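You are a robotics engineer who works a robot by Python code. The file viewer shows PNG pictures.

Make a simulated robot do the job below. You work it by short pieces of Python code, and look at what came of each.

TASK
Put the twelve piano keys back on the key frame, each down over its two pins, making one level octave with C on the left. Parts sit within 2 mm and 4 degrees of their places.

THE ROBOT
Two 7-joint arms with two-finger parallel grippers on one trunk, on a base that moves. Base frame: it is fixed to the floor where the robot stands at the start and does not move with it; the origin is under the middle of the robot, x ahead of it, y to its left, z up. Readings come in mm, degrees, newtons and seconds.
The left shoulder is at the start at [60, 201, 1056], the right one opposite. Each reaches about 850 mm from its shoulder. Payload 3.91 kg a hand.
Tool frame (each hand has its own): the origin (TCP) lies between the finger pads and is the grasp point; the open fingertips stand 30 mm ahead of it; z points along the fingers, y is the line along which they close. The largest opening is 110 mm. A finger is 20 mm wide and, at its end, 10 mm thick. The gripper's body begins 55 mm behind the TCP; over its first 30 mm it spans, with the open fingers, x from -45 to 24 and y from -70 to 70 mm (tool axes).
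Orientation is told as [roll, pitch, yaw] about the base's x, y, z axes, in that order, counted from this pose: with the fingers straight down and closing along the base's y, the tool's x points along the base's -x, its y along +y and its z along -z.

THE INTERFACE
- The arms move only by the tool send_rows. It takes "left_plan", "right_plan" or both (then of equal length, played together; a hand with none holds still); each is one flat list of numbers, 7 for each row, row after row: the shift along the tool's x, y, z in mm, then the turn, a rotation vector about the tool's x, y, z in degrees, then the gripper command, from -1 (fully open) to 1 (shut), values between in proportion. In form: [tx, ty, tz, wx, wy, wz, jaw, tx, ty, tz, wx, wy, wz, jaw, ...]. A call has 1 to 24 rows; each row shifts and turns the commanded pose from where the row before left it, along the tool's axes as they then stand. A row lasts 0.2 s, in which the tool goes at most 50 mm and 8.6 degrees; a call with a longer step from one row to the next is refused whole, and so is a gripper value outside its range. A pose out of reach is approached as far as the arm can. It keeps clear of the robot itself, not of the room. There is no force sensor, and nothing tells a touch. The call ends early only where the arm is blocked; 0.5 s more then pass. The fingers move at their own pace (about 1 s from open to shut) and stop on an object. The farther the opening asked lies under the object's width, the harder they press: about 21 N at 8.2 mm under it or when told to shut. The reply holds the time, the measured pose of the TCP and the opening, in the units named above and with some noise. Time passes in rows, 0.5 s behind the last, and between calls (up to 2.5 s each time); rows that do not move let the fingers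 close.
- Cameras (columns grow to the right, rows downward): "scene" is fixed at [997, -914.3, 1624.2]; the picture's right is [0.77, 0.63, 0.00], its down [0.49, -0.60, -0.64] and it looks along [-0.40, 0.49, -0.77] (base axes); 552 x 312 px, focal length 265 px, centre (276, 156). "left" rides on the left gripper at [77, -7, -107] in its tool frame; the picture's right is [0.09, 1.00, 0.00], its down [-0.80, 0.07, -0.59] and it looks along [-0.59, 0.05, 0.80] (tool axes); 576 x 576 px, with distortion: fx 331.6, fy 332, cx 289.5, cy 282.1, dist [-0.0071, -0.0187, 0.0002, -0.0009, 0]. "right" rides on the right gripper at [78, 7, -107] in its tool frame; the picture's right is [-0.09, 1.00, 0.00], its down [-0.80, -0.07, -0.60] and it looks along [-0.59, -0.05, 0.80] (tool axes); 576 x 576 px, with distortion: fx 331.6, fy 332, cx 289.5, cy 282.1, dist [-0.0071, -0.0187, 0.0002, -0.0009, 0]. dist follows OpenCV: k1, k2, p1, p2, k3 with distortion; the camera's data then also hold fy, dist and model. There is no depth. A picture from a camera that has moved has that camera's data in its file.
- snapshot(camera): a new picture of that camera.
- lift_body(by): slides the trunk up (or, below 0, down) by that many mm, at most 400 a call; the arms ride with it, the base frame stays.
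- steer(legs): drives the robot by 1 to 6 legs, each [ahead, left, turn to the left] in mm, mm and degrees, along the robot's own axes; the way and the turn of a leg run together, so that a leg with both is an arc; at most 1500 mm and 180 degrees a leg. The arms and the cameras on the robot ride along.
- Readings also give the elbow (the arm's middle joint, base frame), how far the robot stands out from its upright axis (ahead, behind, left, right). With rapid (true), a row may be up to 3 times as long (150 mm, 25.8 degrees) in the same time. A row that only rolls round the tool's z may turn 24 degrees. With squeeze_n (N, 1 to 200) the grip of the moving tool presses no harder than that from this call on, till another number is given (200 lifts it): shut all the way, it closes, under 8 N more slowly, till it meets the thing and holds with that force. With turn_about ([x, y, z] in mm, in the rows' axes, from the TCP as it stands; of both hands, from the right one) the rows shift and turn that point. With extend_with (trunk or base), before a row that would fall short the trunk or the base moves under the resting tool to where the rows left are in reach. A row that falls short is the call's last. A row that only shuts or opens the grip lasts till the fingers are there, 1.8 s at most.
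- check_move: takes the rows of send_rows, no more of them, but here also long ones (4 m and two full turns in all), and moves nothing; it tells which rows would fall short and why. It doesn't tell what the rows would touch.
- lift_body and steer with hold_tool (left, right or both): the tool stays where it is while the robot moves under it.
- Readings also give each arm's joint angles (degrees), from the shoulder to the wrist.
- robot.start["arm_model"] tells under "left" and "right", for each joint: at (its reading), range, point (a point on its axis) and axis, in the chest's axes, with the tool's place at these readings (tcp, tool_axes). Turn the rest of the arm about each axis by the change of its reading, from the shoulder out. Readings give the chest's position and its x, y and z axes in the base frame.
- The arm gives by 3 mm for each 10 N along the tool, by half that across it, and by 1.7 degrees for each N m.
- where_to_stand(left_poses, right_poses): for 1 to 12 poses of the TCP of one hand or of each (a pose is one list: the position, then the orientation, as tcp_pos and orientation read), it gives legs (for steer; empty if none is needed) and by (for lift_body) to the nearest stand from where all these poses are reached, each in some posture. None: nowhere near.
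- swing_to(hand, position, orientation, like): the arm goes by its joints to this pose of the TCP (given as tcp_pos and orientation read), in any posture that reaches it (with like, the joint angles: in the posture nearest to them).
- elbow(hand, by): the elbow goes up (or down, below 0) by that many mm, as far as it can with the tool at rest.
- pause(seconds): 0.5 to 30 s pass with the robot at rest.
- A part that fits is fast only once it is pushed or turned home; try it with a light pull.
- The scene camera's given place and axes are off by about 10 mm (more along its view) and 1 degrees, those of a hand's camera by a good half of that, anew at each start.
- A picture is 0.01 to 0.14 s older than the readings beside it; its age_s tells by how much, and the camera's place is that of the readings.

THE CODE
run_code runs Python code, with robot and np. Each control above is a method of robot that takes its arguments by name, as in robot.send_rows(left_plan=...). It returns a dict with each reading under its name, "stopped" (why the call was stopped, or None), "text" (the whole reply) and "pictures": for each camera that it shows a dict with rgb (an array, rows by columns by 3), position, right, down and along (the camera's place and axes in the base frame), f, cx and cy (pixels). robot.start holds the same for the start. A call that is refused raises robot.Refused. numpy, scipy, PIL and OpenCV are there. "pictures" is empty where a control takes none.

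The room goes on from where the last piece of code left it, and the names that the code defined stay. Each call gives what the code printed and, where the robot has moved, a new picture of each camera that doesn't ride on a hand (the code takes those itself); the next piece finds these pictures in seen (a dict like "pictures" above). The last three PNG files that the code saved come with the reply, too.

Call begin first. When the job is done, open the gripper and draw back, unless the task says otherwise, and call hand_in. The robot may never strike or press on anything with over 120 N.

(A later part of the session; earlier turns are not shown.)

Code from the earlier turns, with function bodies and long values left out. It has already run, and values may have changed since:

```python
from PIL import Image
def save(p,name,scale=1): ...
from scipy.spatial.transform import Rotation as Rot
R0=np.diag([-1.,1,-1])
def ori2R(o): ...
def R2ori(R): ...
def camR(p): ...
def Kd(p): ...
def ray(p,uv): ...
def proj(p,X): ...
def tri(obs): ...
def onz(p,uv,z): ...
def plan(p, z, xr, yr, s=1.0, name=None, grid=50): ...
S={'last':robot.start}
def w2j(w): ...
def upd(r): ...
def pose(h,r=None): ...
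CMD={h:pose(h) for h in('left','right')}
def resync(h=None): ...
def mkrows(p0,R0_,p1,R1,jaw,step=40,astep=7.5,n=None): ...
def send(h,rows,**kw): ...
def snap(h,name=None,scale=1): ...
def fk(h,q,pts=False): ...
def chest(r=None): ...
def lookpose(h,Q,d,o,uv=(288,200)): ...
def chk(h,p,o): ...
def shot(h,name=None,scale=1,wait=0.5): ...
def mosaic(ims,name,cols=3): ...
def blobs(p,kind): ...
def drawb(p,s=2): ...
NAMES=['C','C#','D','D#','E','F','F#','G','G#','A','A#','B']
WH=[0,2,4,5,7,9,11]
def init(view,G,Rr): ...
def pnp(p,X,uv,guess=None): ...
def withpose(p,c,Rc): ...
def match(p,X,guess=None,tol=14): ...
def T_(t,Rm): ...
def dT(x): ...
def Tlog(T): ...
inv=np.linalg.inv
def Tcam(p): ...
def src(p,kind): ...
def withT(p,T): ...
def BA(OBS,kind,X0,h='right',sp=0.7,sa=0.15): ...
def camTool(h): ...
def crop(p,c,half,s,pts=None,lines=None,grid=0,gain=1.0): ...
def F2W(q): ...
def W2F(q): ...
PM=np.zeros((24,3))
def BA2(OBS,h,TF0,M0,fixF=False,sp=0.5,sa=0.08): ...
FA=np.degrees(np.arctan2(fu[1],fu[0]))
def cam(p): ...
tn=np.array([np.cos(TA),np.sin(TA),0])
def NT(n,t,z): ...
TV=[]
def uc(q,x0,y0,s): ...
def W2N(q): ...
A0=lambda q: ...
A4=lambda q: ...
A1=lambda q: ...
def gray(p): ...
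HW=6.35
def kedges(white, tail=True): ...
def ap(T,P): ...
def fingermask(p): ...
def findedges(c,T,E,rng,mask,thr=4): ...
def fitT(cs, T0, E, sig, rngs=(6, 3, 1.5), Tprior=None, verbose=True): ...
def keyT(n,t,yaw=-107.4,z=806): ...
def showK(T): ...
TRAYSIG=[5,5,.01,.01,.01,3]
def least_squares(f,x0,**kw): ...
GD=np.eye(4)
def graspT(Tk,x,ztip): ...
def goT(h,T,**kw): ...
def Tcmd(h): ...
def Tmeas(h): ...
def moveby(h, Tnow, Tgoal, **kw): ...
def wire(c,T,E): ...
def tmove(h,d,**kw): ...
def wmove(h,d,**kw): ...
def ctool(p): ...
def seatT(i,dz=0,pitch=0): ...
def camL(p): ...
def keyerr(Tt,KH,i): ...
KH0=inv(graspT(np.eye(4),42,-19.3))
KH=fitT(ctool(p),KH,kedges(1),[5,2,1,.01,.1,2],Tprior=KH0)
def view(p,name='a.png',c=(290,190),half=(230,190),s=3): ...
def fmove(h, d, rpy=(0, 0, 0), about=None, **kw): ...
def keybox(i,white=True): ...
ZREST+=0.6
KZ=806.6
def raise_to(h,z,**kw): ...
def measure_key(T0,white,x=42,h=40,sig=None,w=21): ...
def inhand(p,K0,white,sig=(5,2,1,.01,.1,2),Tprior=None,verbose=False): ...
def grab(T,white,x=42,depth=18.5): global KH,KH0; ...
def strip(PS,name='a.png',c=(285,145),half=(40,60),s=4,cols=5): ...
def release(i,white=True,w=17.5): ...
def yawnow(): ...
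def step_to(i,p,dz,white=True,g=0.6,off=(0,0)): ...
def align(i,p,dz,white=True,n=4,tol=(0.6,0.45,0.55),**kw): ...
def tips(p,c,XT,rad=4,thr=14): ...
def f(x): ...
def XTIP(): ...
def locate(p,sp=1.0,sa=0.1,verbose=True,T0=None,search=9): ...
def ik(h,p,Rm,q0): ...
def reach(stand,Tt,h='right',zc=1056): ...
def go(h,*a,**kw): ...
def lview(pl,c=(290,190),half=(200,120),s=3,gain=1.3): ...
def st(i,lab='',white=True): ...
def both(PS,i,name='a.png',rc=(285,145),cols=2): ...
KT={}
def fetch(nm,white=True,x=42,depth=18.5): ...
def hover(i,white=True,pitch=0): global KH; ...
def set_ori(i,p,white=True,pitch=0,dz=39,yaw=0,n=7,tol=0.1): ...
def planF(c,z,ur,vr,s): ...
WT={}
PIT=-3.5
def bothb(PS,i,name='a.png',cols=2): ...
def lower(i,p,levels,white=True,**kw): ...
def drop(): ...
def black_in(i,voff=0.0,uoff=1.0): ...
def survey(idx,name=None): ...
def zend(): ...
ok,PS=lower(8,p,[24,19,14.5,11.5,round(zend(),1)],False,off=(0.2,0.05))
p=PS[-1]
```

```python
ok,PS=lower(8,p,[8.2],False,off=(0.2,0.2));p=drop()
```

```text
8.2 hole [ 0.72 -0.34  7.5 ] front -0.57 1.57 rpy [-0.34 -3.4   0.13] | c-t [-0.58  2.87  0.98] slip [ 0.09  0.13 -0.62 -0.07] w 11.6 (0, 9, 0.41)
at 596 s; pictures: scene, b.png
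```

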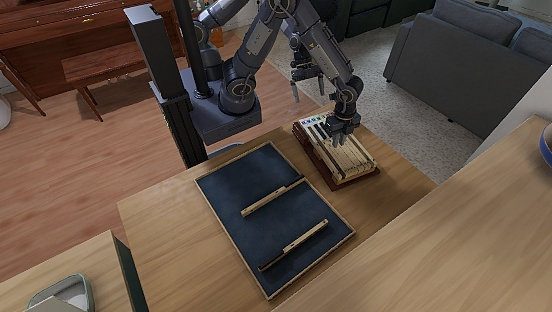

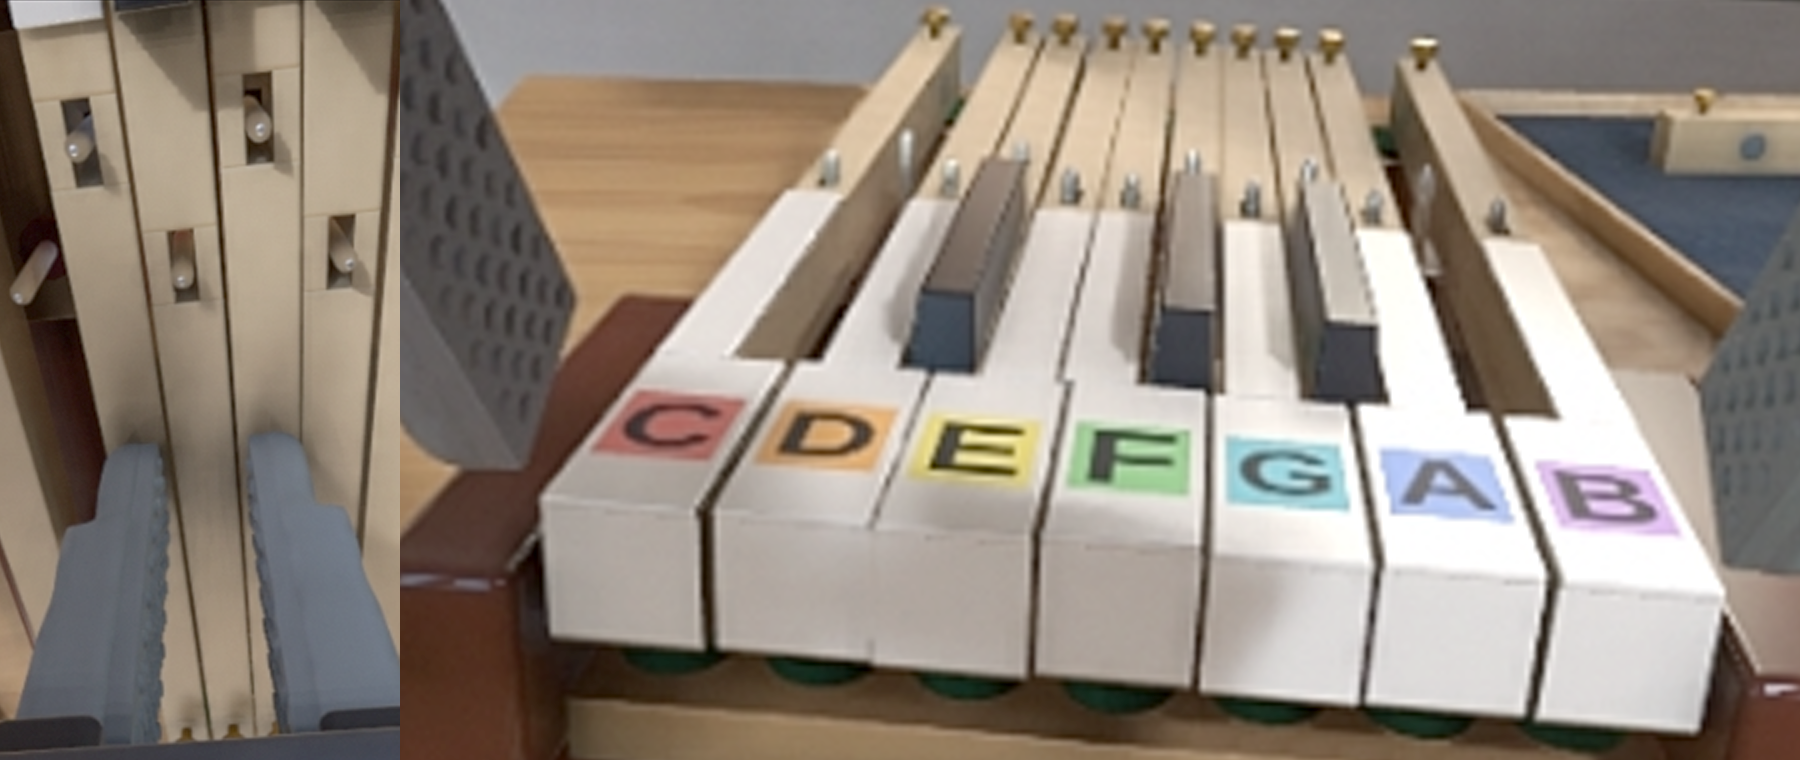

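```python
raise_to('right',960)
V6=[]
for n_,t_,z,o in [(803,-330,930,[0,0,-105.6]),(770,-310,900,[0,-15,-17]),(830,-310,900,[0,-15,-194])][:2]:
    go('right',NT(n_,t_,960),o,w=110,quiet=True);go('right',NT(n_,t_,z),o,quiet=True);V6.append(shot('right'))
T0=keyT(803.4,-292,-105.6,810.5)@dT(np.array([0,0,0,0,1.8,0]))
E6=kedges(0)
cs=[cam(q) for q in V6]+[cam(TV[1])]
T6=fitT(cs,T0,E6,[3,3,3,.01,2,2],rngs=(5,3,1.5));print(showK(T6))
box=keybox(1,False)+[([-124,-HW,0],[-124,-HW,-22]),([145,-HW,0],[145,-HW,-22])]
Image.fromarray(crop(V6[1],(288,200),(288,120),3,gain=1.3,lines=wire(cs[1],T6,box+E6[2:]))).save('a.png')
Image.fromarray(crop(V6[1],(288,200),(288,120),3,gain=1.3)).save('b.png')
```

```text
edges 0:41/0.22 1:41/0.30 2:7/-0.01 3:7/0.03 4:5/0.25 5:5/-0.48 mad 0.24
  edges 0:41/0.18 1:40/0.25 2:7/0.09 3:7/0.19 4:5/-0.62 5:5/0.51 mad 0.20
  edges 0:41/0.49 1:41/0.53 2:7/0.29 3:7/-0.33 4:5/-0.35 5:5/-0.17 mad 0.46
[ 804.07 -291.52  806.26   -0.01    0.09 -106.06]
at 605 s; pictures: scene, a.png, b.png
```

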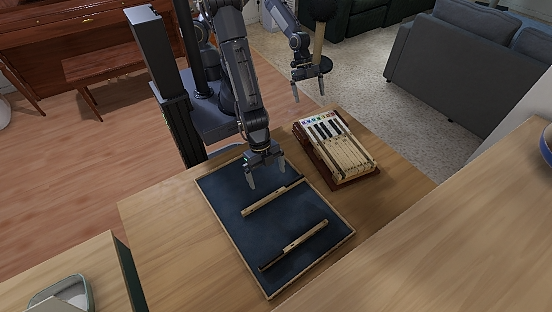

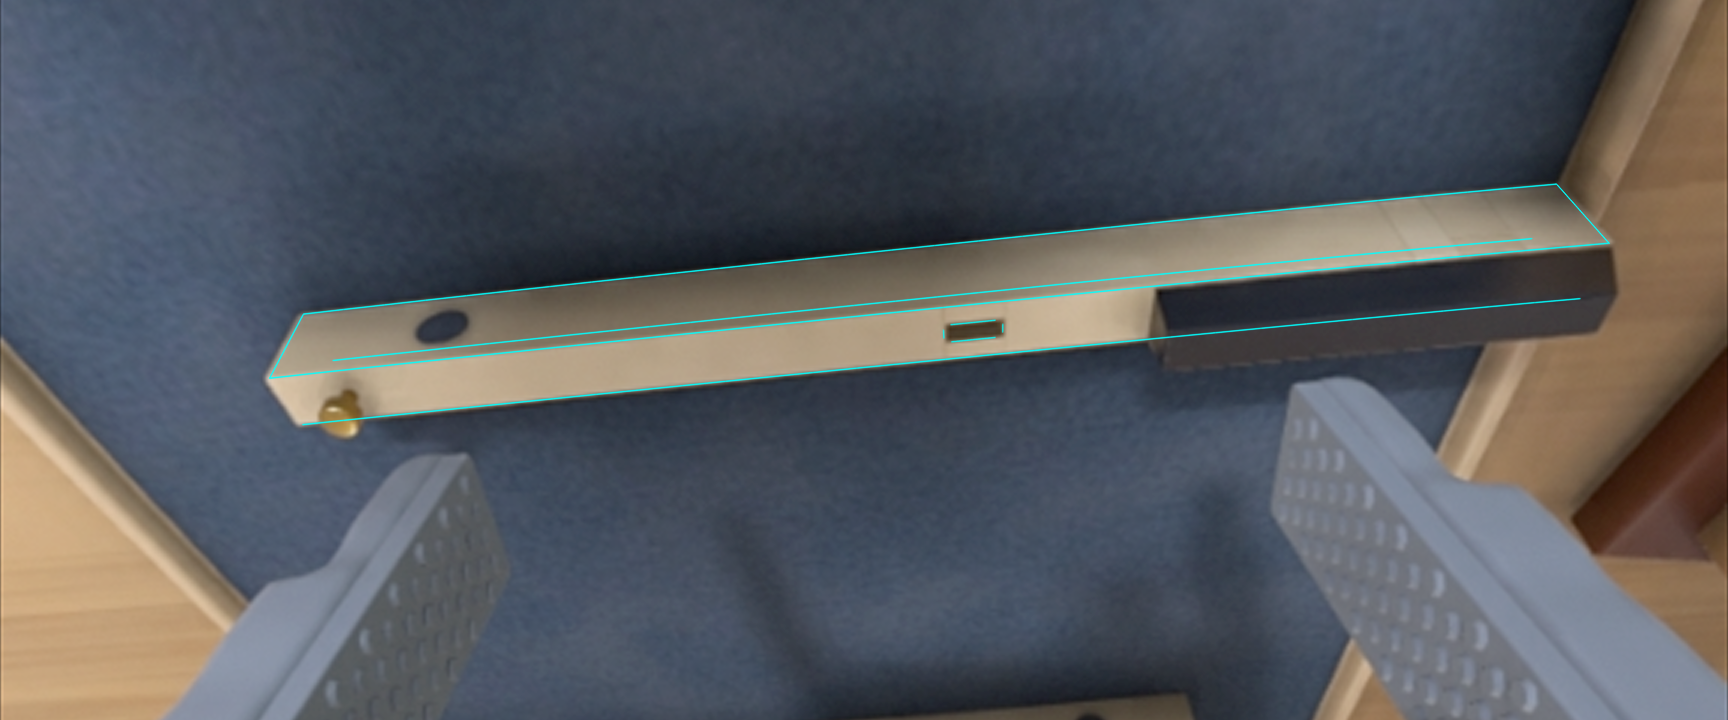

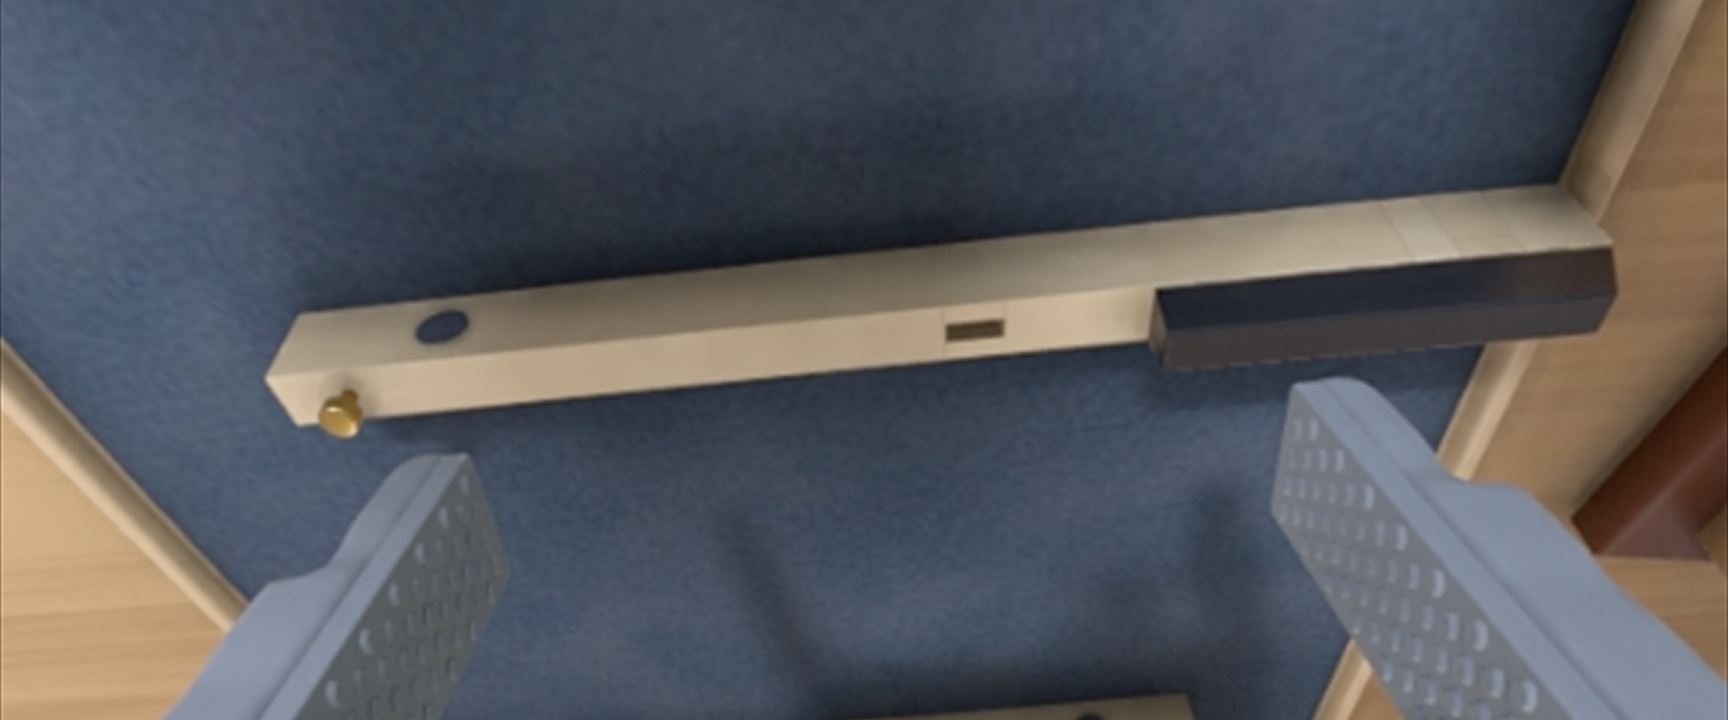

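```python
KT['b6']=keyT(804,-291.5,-106.06,KZ)
import inspect
_wm=wmove
def grab(T,white,x=42,depth=18.5,back=0):
    global KH,KH0
    moveby('right',Tmeas('right'),graspT(T,x,3),step=20,quiet=True)
    p=shot('right');T=fitT(cam(p),T,kedges(white),TRAYSIG,verbose=False)
    moveby('right',Tmeas('right'),graspT(T,x,-depth),step=8,quiet=True)
    p=shot('right');K=inv(src(p,'tcp'))@T;K=inhand(p,K,white);print('before close',Tlog(K@GD))
    if abs(K[1,3]-0.2)>0.8: tmove('right',[0,K[1,3]-0.2,0],quiet=True)
    go('right',w=0,quiet=True);p0=shot('right',wait=1)
    KH0=K.copy();KH0[1,3]=0.2
    KH0=T_(KH0[:3,3],Rot.from_euler('y',Tlog(K@GD)[4],degrees=True).as_matrix()@R0)
    KH=inhand(p0,KH0,white,verbose=True);print('closed',Tlog(KH@GD),p0['r']['right_gripper_width'])
    PS=[p0]
    if back: tmove('right',[-back,0,-1.5],step=2,quiet=True)
    for dz in (5,15):
        wmove('right',[0,0,dz],step=4,quiet=True);p=shot('right');PS.append(p);Kn=inhand(p,KH,white,Tprior=KH0)
        d=Tlog(inv(KH)@Kn);print('lift',dz,d,p['r']['right_gripper_width'])
        if np.abs(d[:3]).max()>0.8 or abs(p['r']['right_gripper_width']-p0['r']['right_gripper_width'])>0.4: print('SLIP?');return False,PS
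    wmove('right',[0,0,95],step=12,quiet=True);p=shot('right');PS.append(p);Kn=inhand(p,KH,white,Tprior=KH0);d=Tlog(inv(KH)@Kn);print('up',d,p['r']['right_gripper_width'])
    ok=np.abs(d[:3]).max()<0.9 and abs(p['r']['right_gripper_width']-p0['r']['right_gripper_width'])<0.4
    if ok: KH=Kn
    return ok,PS
raise_to('right',950);goT('right',graspT(KT['b6'],42,110),w=21,quiet=True)
T,p=measure_key(KT['b6'],False)
ok,PS=grab(T,False,42,7,back=3)
def black_in(i,voff=0.0,uoff=1.0,yaw=0):
    p=hover(i,False,pitch=PIT);p=set_ori(i,p,False,pitch=PIT,dz=40,yaw=yaw)
    p=align(i,p,34,False,off=(uoff+.2,voff),tol=(2.0,0.4+abs(voff),0.5))
    ok,PS=lower(i,p,[28.5],False,off=(uoff,voff));PS=[p]+PS
    bothb(PS,i);return PS[-1]
if ok: p=black_in(1,0.35,0.8,0.08)
```

```text
edges 0:41/0.22 1:41/0.29 2:7/0.24 3:7/0.05 4:5/0.08 5:5/0.05 mad 0.23
key [ 803.74 -291.94  806.6    -0.     -0.   -106.12]
before close [42.52  0.49 22.62 -0.2  -0.33  0.13]
  edges 0:15/0.04 1:25/0.02 2:7/0.37 3:7/0.51 4:5/-0.18 5:5/-0.16 mad 0.09
closed [42.51  0.27 22.01 -0.   -0.32  0.14] 11.5
lift 5 [-0.01  0.   -0.02  0.   -0.    0.  ] 11.5
lift 15 [ 0.02  0.01 -0.14  0.   -0.    0.01] 11.5
up [ 0.01  0.   -0.13  0.   -0.    0.01] 11.5
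80 hole [-1.28 -2.45 82.33] front -2.85 76.51 rpy [ 0.33 -3.33  0.23] | c-t [-2.39  2.51  2.31] slip [ 0.34 -0.11 -1.62 -0.  ] w 11.5 (0, 10, 0.48)
40 hole [ 2.34 -0.21 40.35] front -0.22 33.85 rpy [-0.19 -3.73  0.01] | c-t [-1.53  2.61  2.72] slip [ 0.46 -0.14 -2.23  0.01] w 11.5 (0, 7, 0.28)
34.0 hole [ 1.73  0.83 33.84] front 0.85 27.33 rpy [-0.09 -3.73 -0.01] | c-t [-1.35  1.96  2.56] slip [ 0.19  0.06 -0.97 -0.01] w 11.5 (0, 7, 0.36)
35.0 hole [ 0.83  0.43 34.6 ] front 0.49 28.11 rpy [-0.08 -3.72 -0.04] | c-t [-1.83  2.09  2.18] slip [ 0.15  0.07 -0.88 -0.01] w 11.5 (0, 7, 0.2)
28.5 hole [ 1.49  0.06 29.15] front 0.07 22.66 rpy [-0.11 -3.72 -0.01] | c-t [-1.12  2.39  2.78] slip [ 0.28  0.01 -1.42  0.04] w 11.5 (0, 7, 0.31)
at 632 s; pictures: scene, a.png
```

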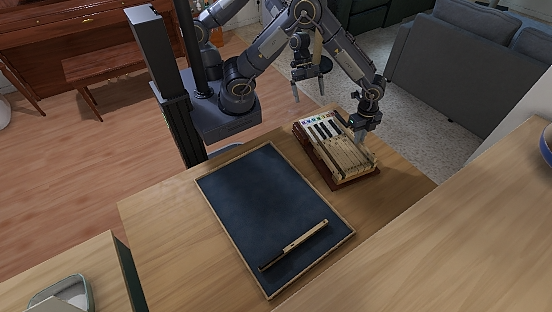

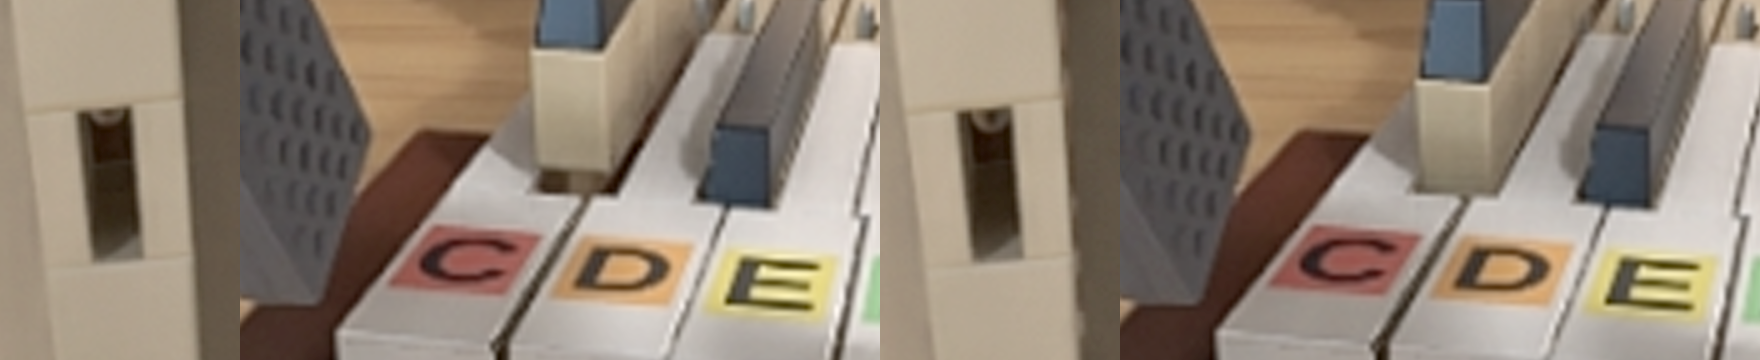

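```python
print(zend())
ok,PS=lower(1,p,[25,20,15,11,round(zend(),1)+0.3],False,off=(0.1,0.3));p=PS[-1];bothb(PS,1)
```

```text
6.567333559366763
25 hole [ 0.8   0.14 24.57] front 0.23 18.05 rpy [-0.08 -3.74 -0.05] | c-t [-1.22  2.46  2.37] slip [ 0.23  0.04 -1.2   0.02] w 11.5 (0, 7, 0.32)
20 hole [ 0.03 -0.23 19.85] front -0.25 13.34 rpy [-0.1  -3.73  0.01] | c-t [-1.67  2.85  2.25] slip [ 0.17  0.07 -0.89  0.  ] w 11.5 (0, 7, 0.37)
15 hole [ 0.48 -0.65 14.62] front -0.45 8.11 rpy [-0.07 -3.73 -0.12] | c-t [-1.28  3.61  1.85] slip [ 0.08  0.12 -0.46 -0.01] w 11.5 (0, 6, 0.61)
11 hole [-0.01  0.31 11.6 ] front 0.16 5.09 rpy [-0.19 -3.73  0.08] | c-t [-1.56  2.86  2.45] slip [ 0.23  0.06 -1.22  0.03] w 11.5 (0, 7, 0.48)
6.8999999999999995 hole [0.78 0.31 6.86] front 0.32 0.33 rpy [-0.11 -3.75 -0.01] | c-t [-0.83  2.98  2.38] slip [ 0.18  0.06 -0.95  0.07] w 11.5 (0, 9, 0.47)
at 638 s; pictures: scene, a.png
```

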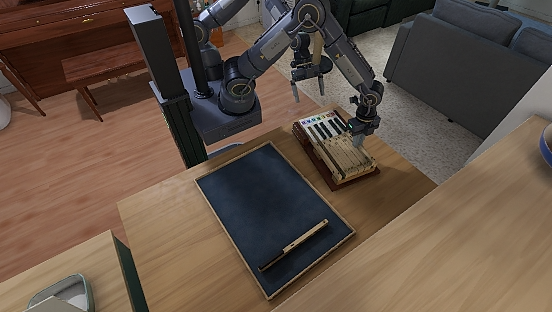

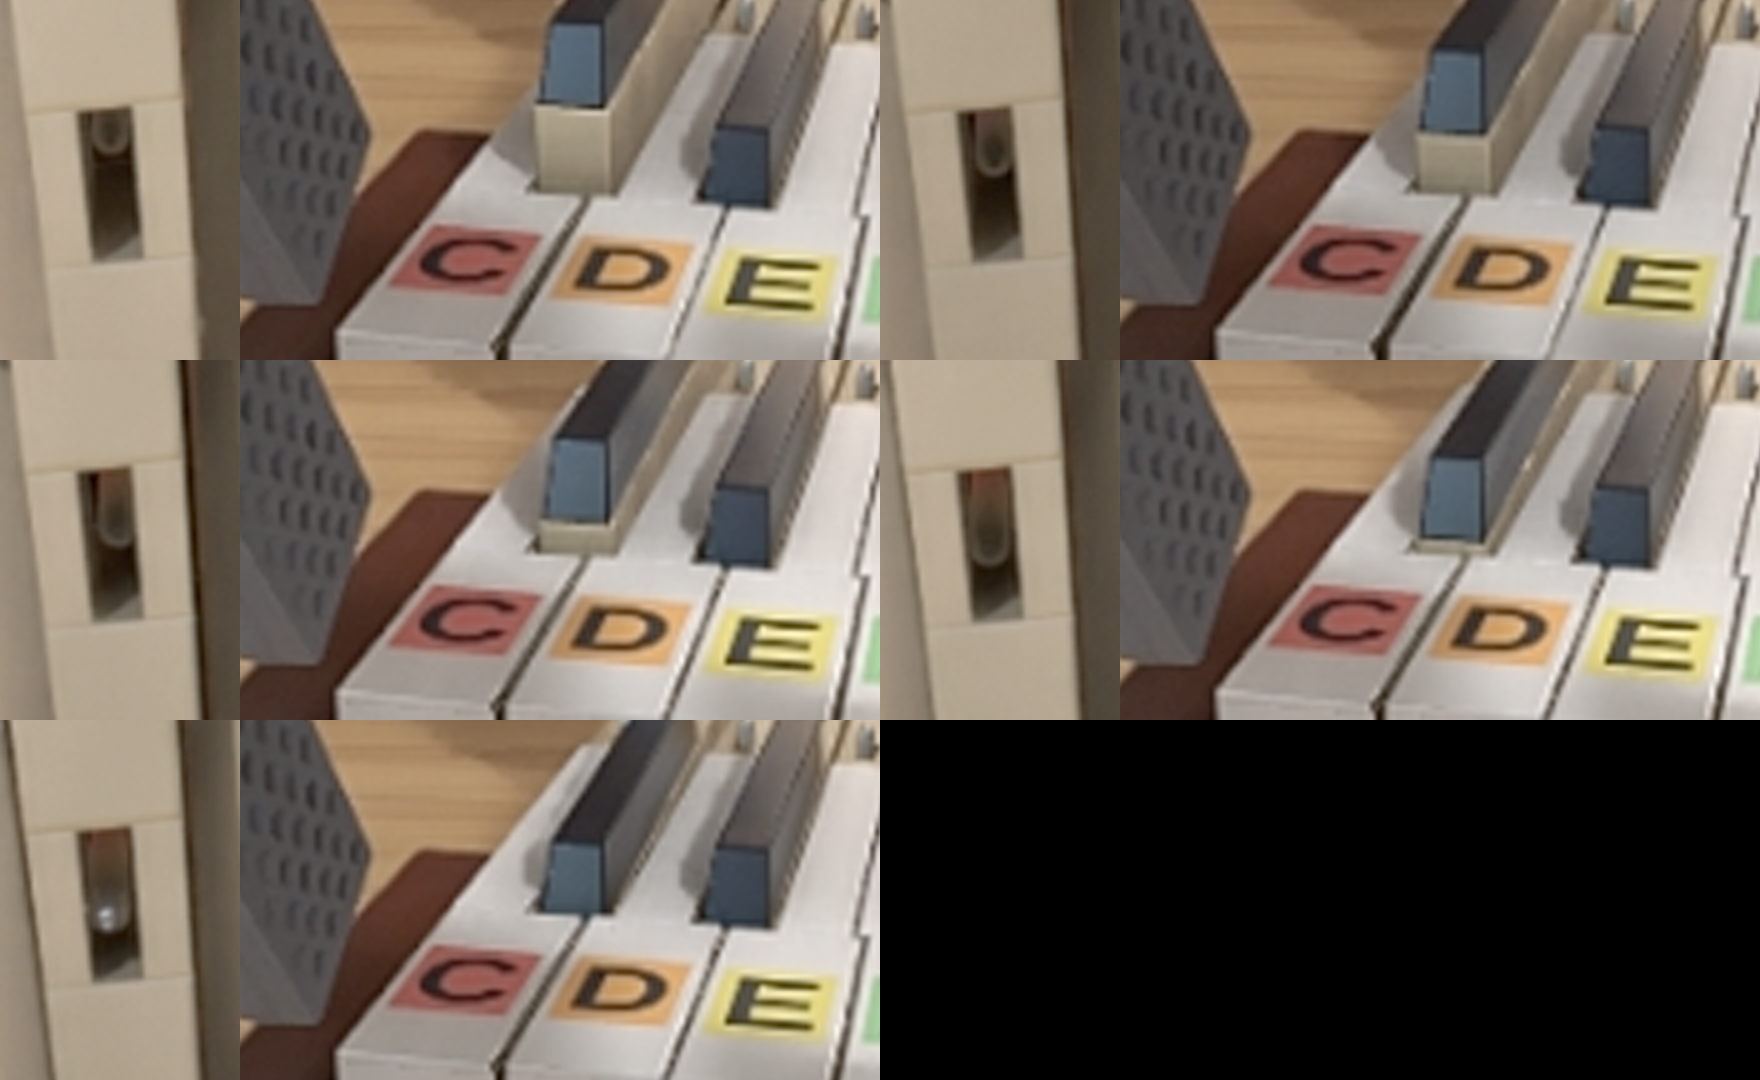

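```python
p=drop();raise_to('right',970)
Tg=graspT(KT['b11'],42,120);print(chk('right',Tg[:3,3],R2ori(Tg[:3,:3]))['text']);print(S['last']['text'])
```

```text
every row is in reach
time_s: 642.4
left_tcp_pos: [514.7, -97.7, 917.8]
left_orientation: [0.1, -35.1, -27.6]
left_gripper_width: 110.2
left_joint angles: [-26.6, 65.8, 33.6, 88.2, -34.5, 28.5, -27.8]
left_elbow: [137.4, 16.6, 1232.4]
right_tcp_pos: [800.7, -176.3, 972.8]
right_orientation: [-0.2, -3.4, -27.4]
right_gripper_width: 16.7
right_joint angles: [14.2, 24.6, -41.9, 85.0, 1.2, 58.0, 47.8]
right_elbow: [529.6, -259.7, 1334.2]
right joints allow a turn about the tool's z of: [160.0, -240.0]
trunk travel left (down, up): [-501.0, 89.0]
robot x, y, heading: [146.3, -340.1, 71.3]
stands out: [421.0, 287.0, 293.0, 614.0]
chest position: [149.5, -337.6, 1056.7]
chest axes: [[0.3155, 0.9489, -0.0018], [-0.9489, 0.3155, 0.0016], [0.0021, 0.0012, 1.0]]
at 642 s; pictures: scene, b.png
```

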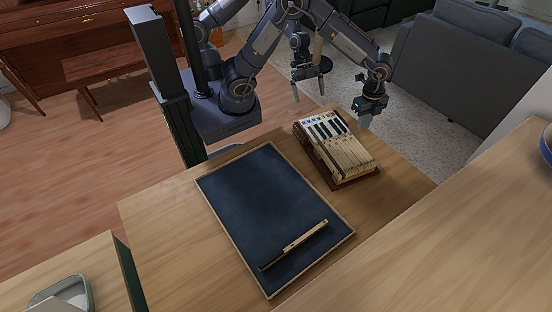

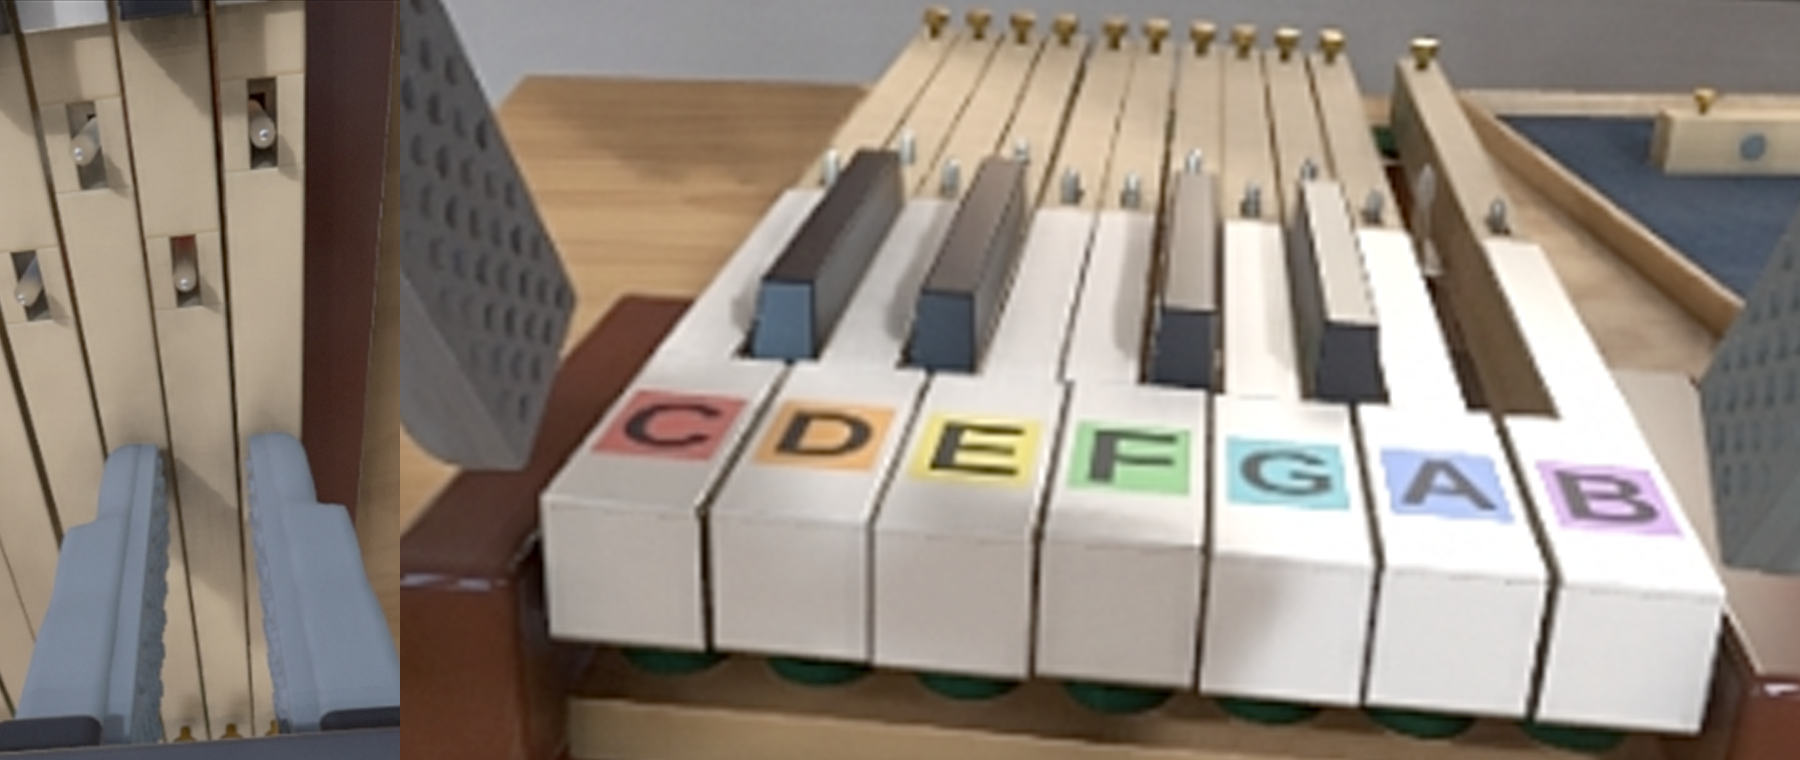

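```python
fetch('b11',white=False,depth=7.5)
go('right',CMD['right'][0]-tn*120+[0,0,10],step=20,quiet=True)
go('right',o=[0,0,FA],astep=4,quiet=True)
p=black_in(10,-0.25,0.8,0.0)
```

```text
edges 0:41/0.23 1:41/0.27 2:7/0.14 3:7/0.07 4:5/-0.06 5:5/-0.05 mad 0.23
key [ 989.48 -357.62  806.6    -0.     -0.     74.44]
before close [42.34  0.42 20.79  0.1  -0.02 -0.11]
  edges 0:15/0.04 1:26/0.05 2:7/0.36 3:7/0.29 4:5/-0.35 5:5/-0.29 mad 0.12
closed [42.24  0.2  20.98  0.   -0.    0.  ] 11.8
lift 5 [ 0.01  0.01 -0.09  0.   -0.   -0.02] 11.8
lift 15 [ 0.07  0.03 -0.46  0.   -0.   -0.03] 11.8
up [ 0.06  0.05 -0.54  0.    0.   -0.02] 11.8
80 hole [-0.42 -2.81 81.39] front -3.76 75.27 rpy [ 0.29 -3.51  0.54] | c-t [-1.7   2.63  1.47] slip [ 0.27 -0.   -1.12 -0.02] w 11.8 (0, 5, 0.46)
40 hole [ 1.42 -0.37 40.7 ] front 0.03 34.61 rpy [ 0.21 -3.5  -0.23] | c-t [-1.54  3.33  2.12] slip [ 0.18  0.01 -0.77 -0.02] w 11.8 (0, 6, 0.26)
ori hole [ 0.72  0.67 40.28] front 0.70 34.84 rpy [-0.49 -3.11 -0.02] | c-t [-0.83  2.2   2.06] slip [ 0.24 -0.02 -1.05  0.01] w 11.8 (0, 8, 0.39)
ori hole [-0.09  0.71 40.24] front 0.93 33.97 rpy [-0.2  -3.59 -0.13] | c-t [-1.45  1.92  2.55] slip [ 0.25 -0.01 -1.04  0.  ] w 11.8 (0, 8, 0.48)
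ori hole [ 0.64 -0.48 39.57] front -0.44 32.93 rpy [ 0.11 -3.81 -0.02] | c-t [-0.99  2.86  2.29] slip [ 0.38 -0.08 -1.61  0.02] w 11.8 (0, 8, 0.66)
34.0 hole [ 0.57 -0.22 34.02] front -0.36 27.73 rpy [ 0.13 -3.61  0.08] | c-t [-1.13  2.68  2.18] slip [ 0.32 -0.07 -1.42  0.  ] w 11.8 (0, 7, 0.36)
28.5 hole [ 0.64  0.5  28.8 ] front 0.60 22.15 rpy [ 0.09 -3.81 -0.05] | c-t [-1.29  2.02  2.63] slip [ 0.12  0.05 -0.58 -0.04] w 11.8 (0, 8, 0.38)
at 678 s; pictures: scene, a.png
```

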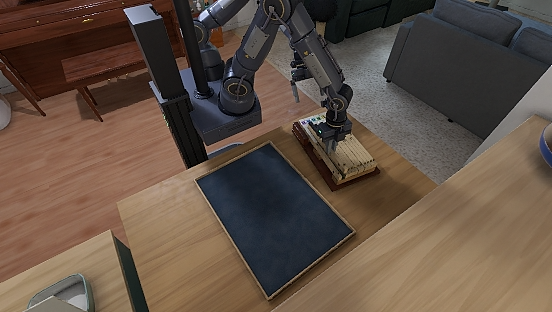

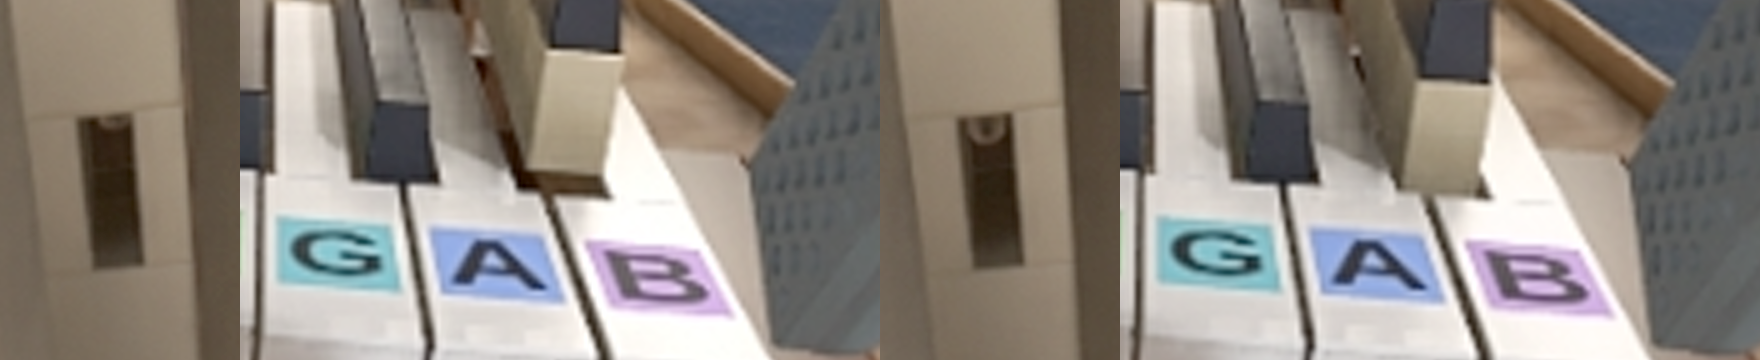

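```python
print(zend())
ok,PS=lower(10,p,[25,20,15,11,round(zend(),1)+0.2],False,off=(0.1,-0.2));p=PS[-1];bothb(PS,10)
```

```text
7.180373484709922
25 hole [-0.12  0.   24.7 ] front 0.32 18.07 rpy [ 0.1  -3.8  -0.18] | c-t [-1.81  2.29  2.36] slip [ 0.25 -0.01 -1.14  0.01] w 11.8 (0, 9, 0.69)
20 hole [ 0.6  -0.58 20.18] front -0.37 13.56 rpy [ 0.08 -3.79 -0.12] | c-t [-1.18  2.72  2.49] slip [ 0.12  0.03 -0.55 -0.01] w 11.8 (0, 8, 0.32)
15 hole [ 0.45  0.07 14.98] front -0.07 8.36 rpy [ 0.18 -3.8   0.08] | c-t [-1.12  2.18  2.47] slip [ 0.15 -0.   -0.75  0.01] w 11.8 (0, 6, 0.23)
11 hole [ 0.24 -0.3  10.81] front 0.22 4.20 rpy [ 0.22 -3.79 -0.3 ] | c-t [-1.16  2.72  2.28] slip [ 0.02  0.05 -0.22 -0.03] w 11.8 (0, 9, 0.9)
7.4 hole [ 1.03 -0.09  7.43] front -0.25 1.13 rpy [ 0.09 -3.61  0.09] | c-t [-0.19  2.19  2.11] slip [-0.    0.04 -0.14 -0.03] w 11.8 (0, 7, 0.16)
at 684 s; pictures: scene, a.png
```

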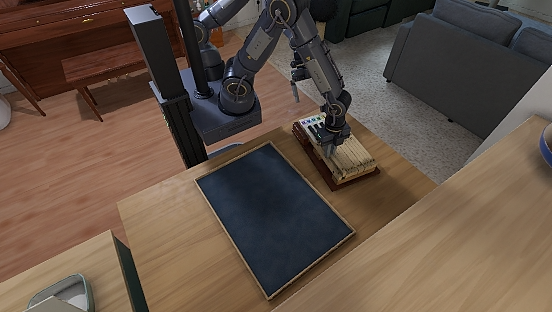

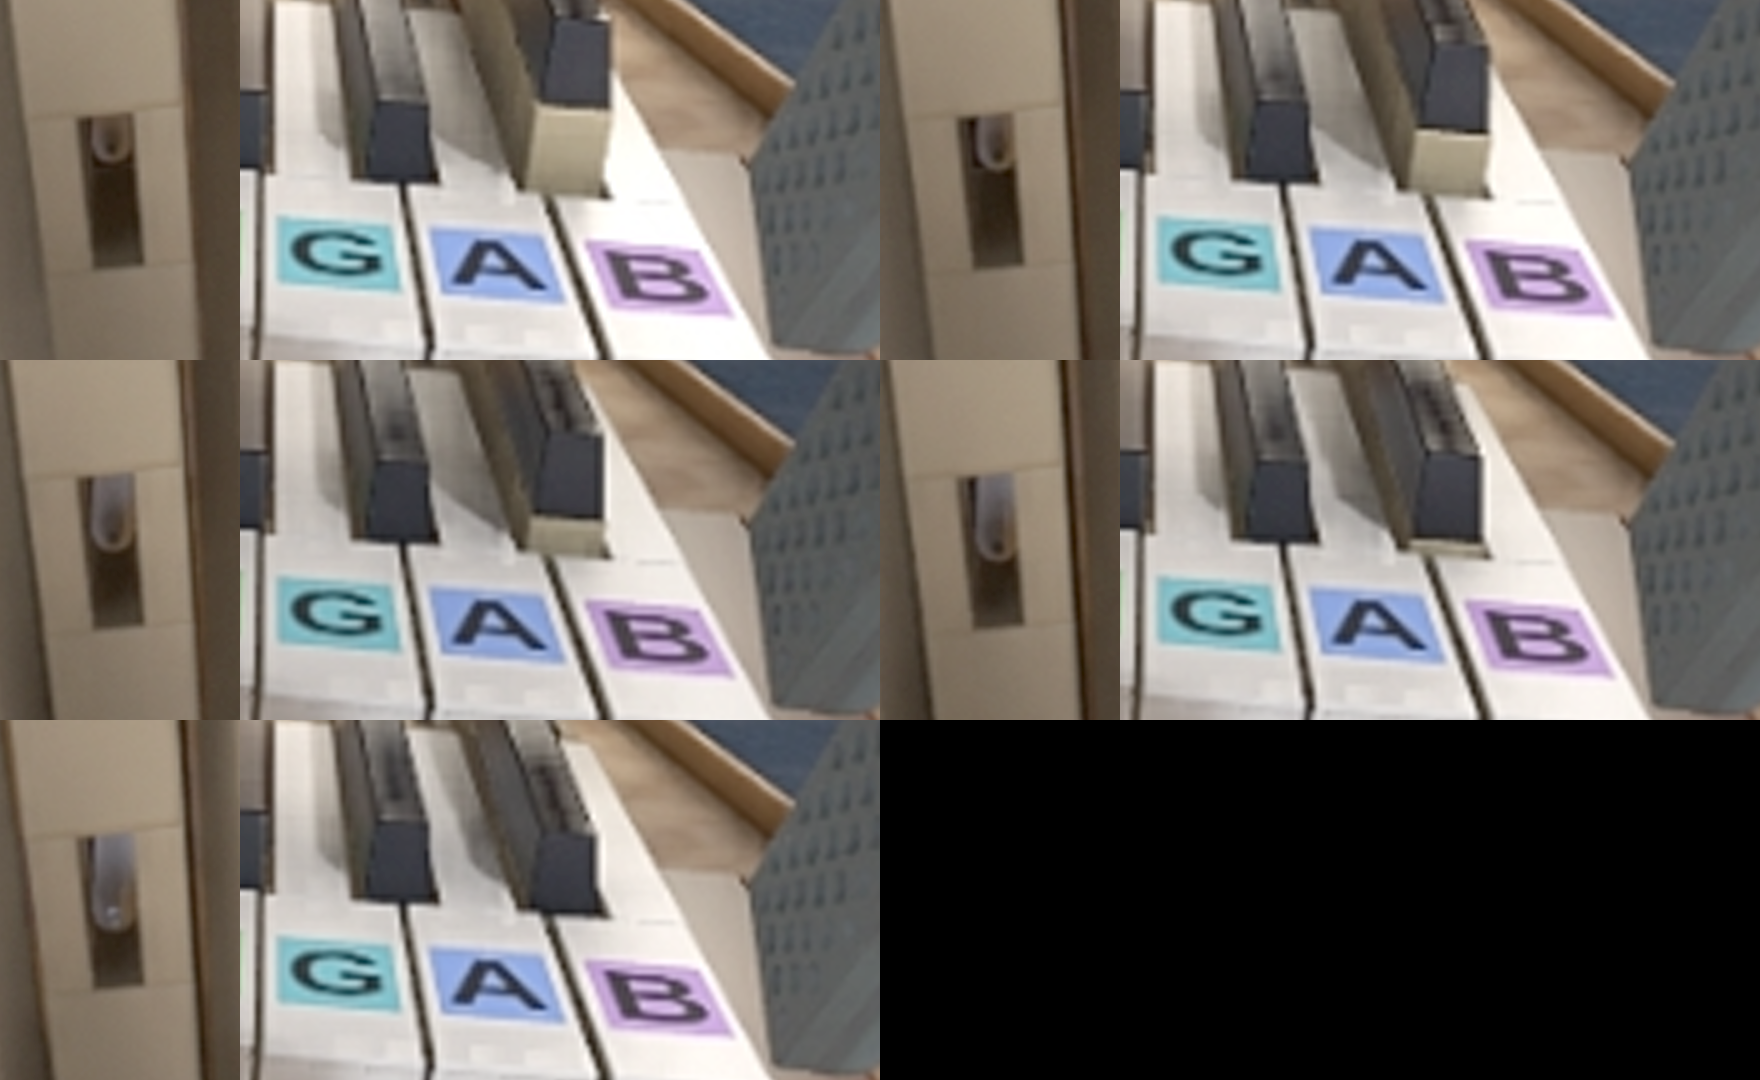

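```python
p=drop()
survey(list(range(12)),'a.png')
```

```text
loc (0, 12, 0.4) corr [ 0.24  0.16  0.69 -0.02  0.    0.04]
  loc (0, 8, 0.31) corr [-0.58 -0.09  0.21  0.02 -0.   -0.02]
C du -0.72 dv 0.74 yaw 0.04  v@29 0.68 v@298 0.85
C# du -0.10 dv 0.39 yaw 0.20  v@29 -0.05 v@298 0.90
D du -0.20 dv 0.50 yaw 0.13  v@29 0.27 v@298 0.86
D# du -0.16 dv 0.31 yaw 0.16  v@29 -0.04 v@298 0.71
E du -0.88 dv -0.18 yaw -0.16  v@29 0.10 v@298 -0.63
F du 0.15 dv 0.10 yaw -0.07  v@29 0.22 v@298 -0.09
F# du -0.29 dv -0.24 yaw -0.12  v@29 0.02 v@298 -0.54
G du -0.80 dv 0.21 yaw 0.08  v@29 0.06 v@298 0.45
G# du -0.62 dv 0.16 yaw 0.15  v@29 -0.15 v@298 0.53
A du -0.27 dv 0.17 yaw 0.05  v@29 0.08 v@298 0.31
A# du 0.06 dv -0.16 yaw -0.02  v@29 -0.12 v@298 -0.20
B du -0.73 dv -0.60 yaw -0.04  v@29 -0.53 v@298 -0.71
at 691 s; pictures: scene, b.png, a.png
```

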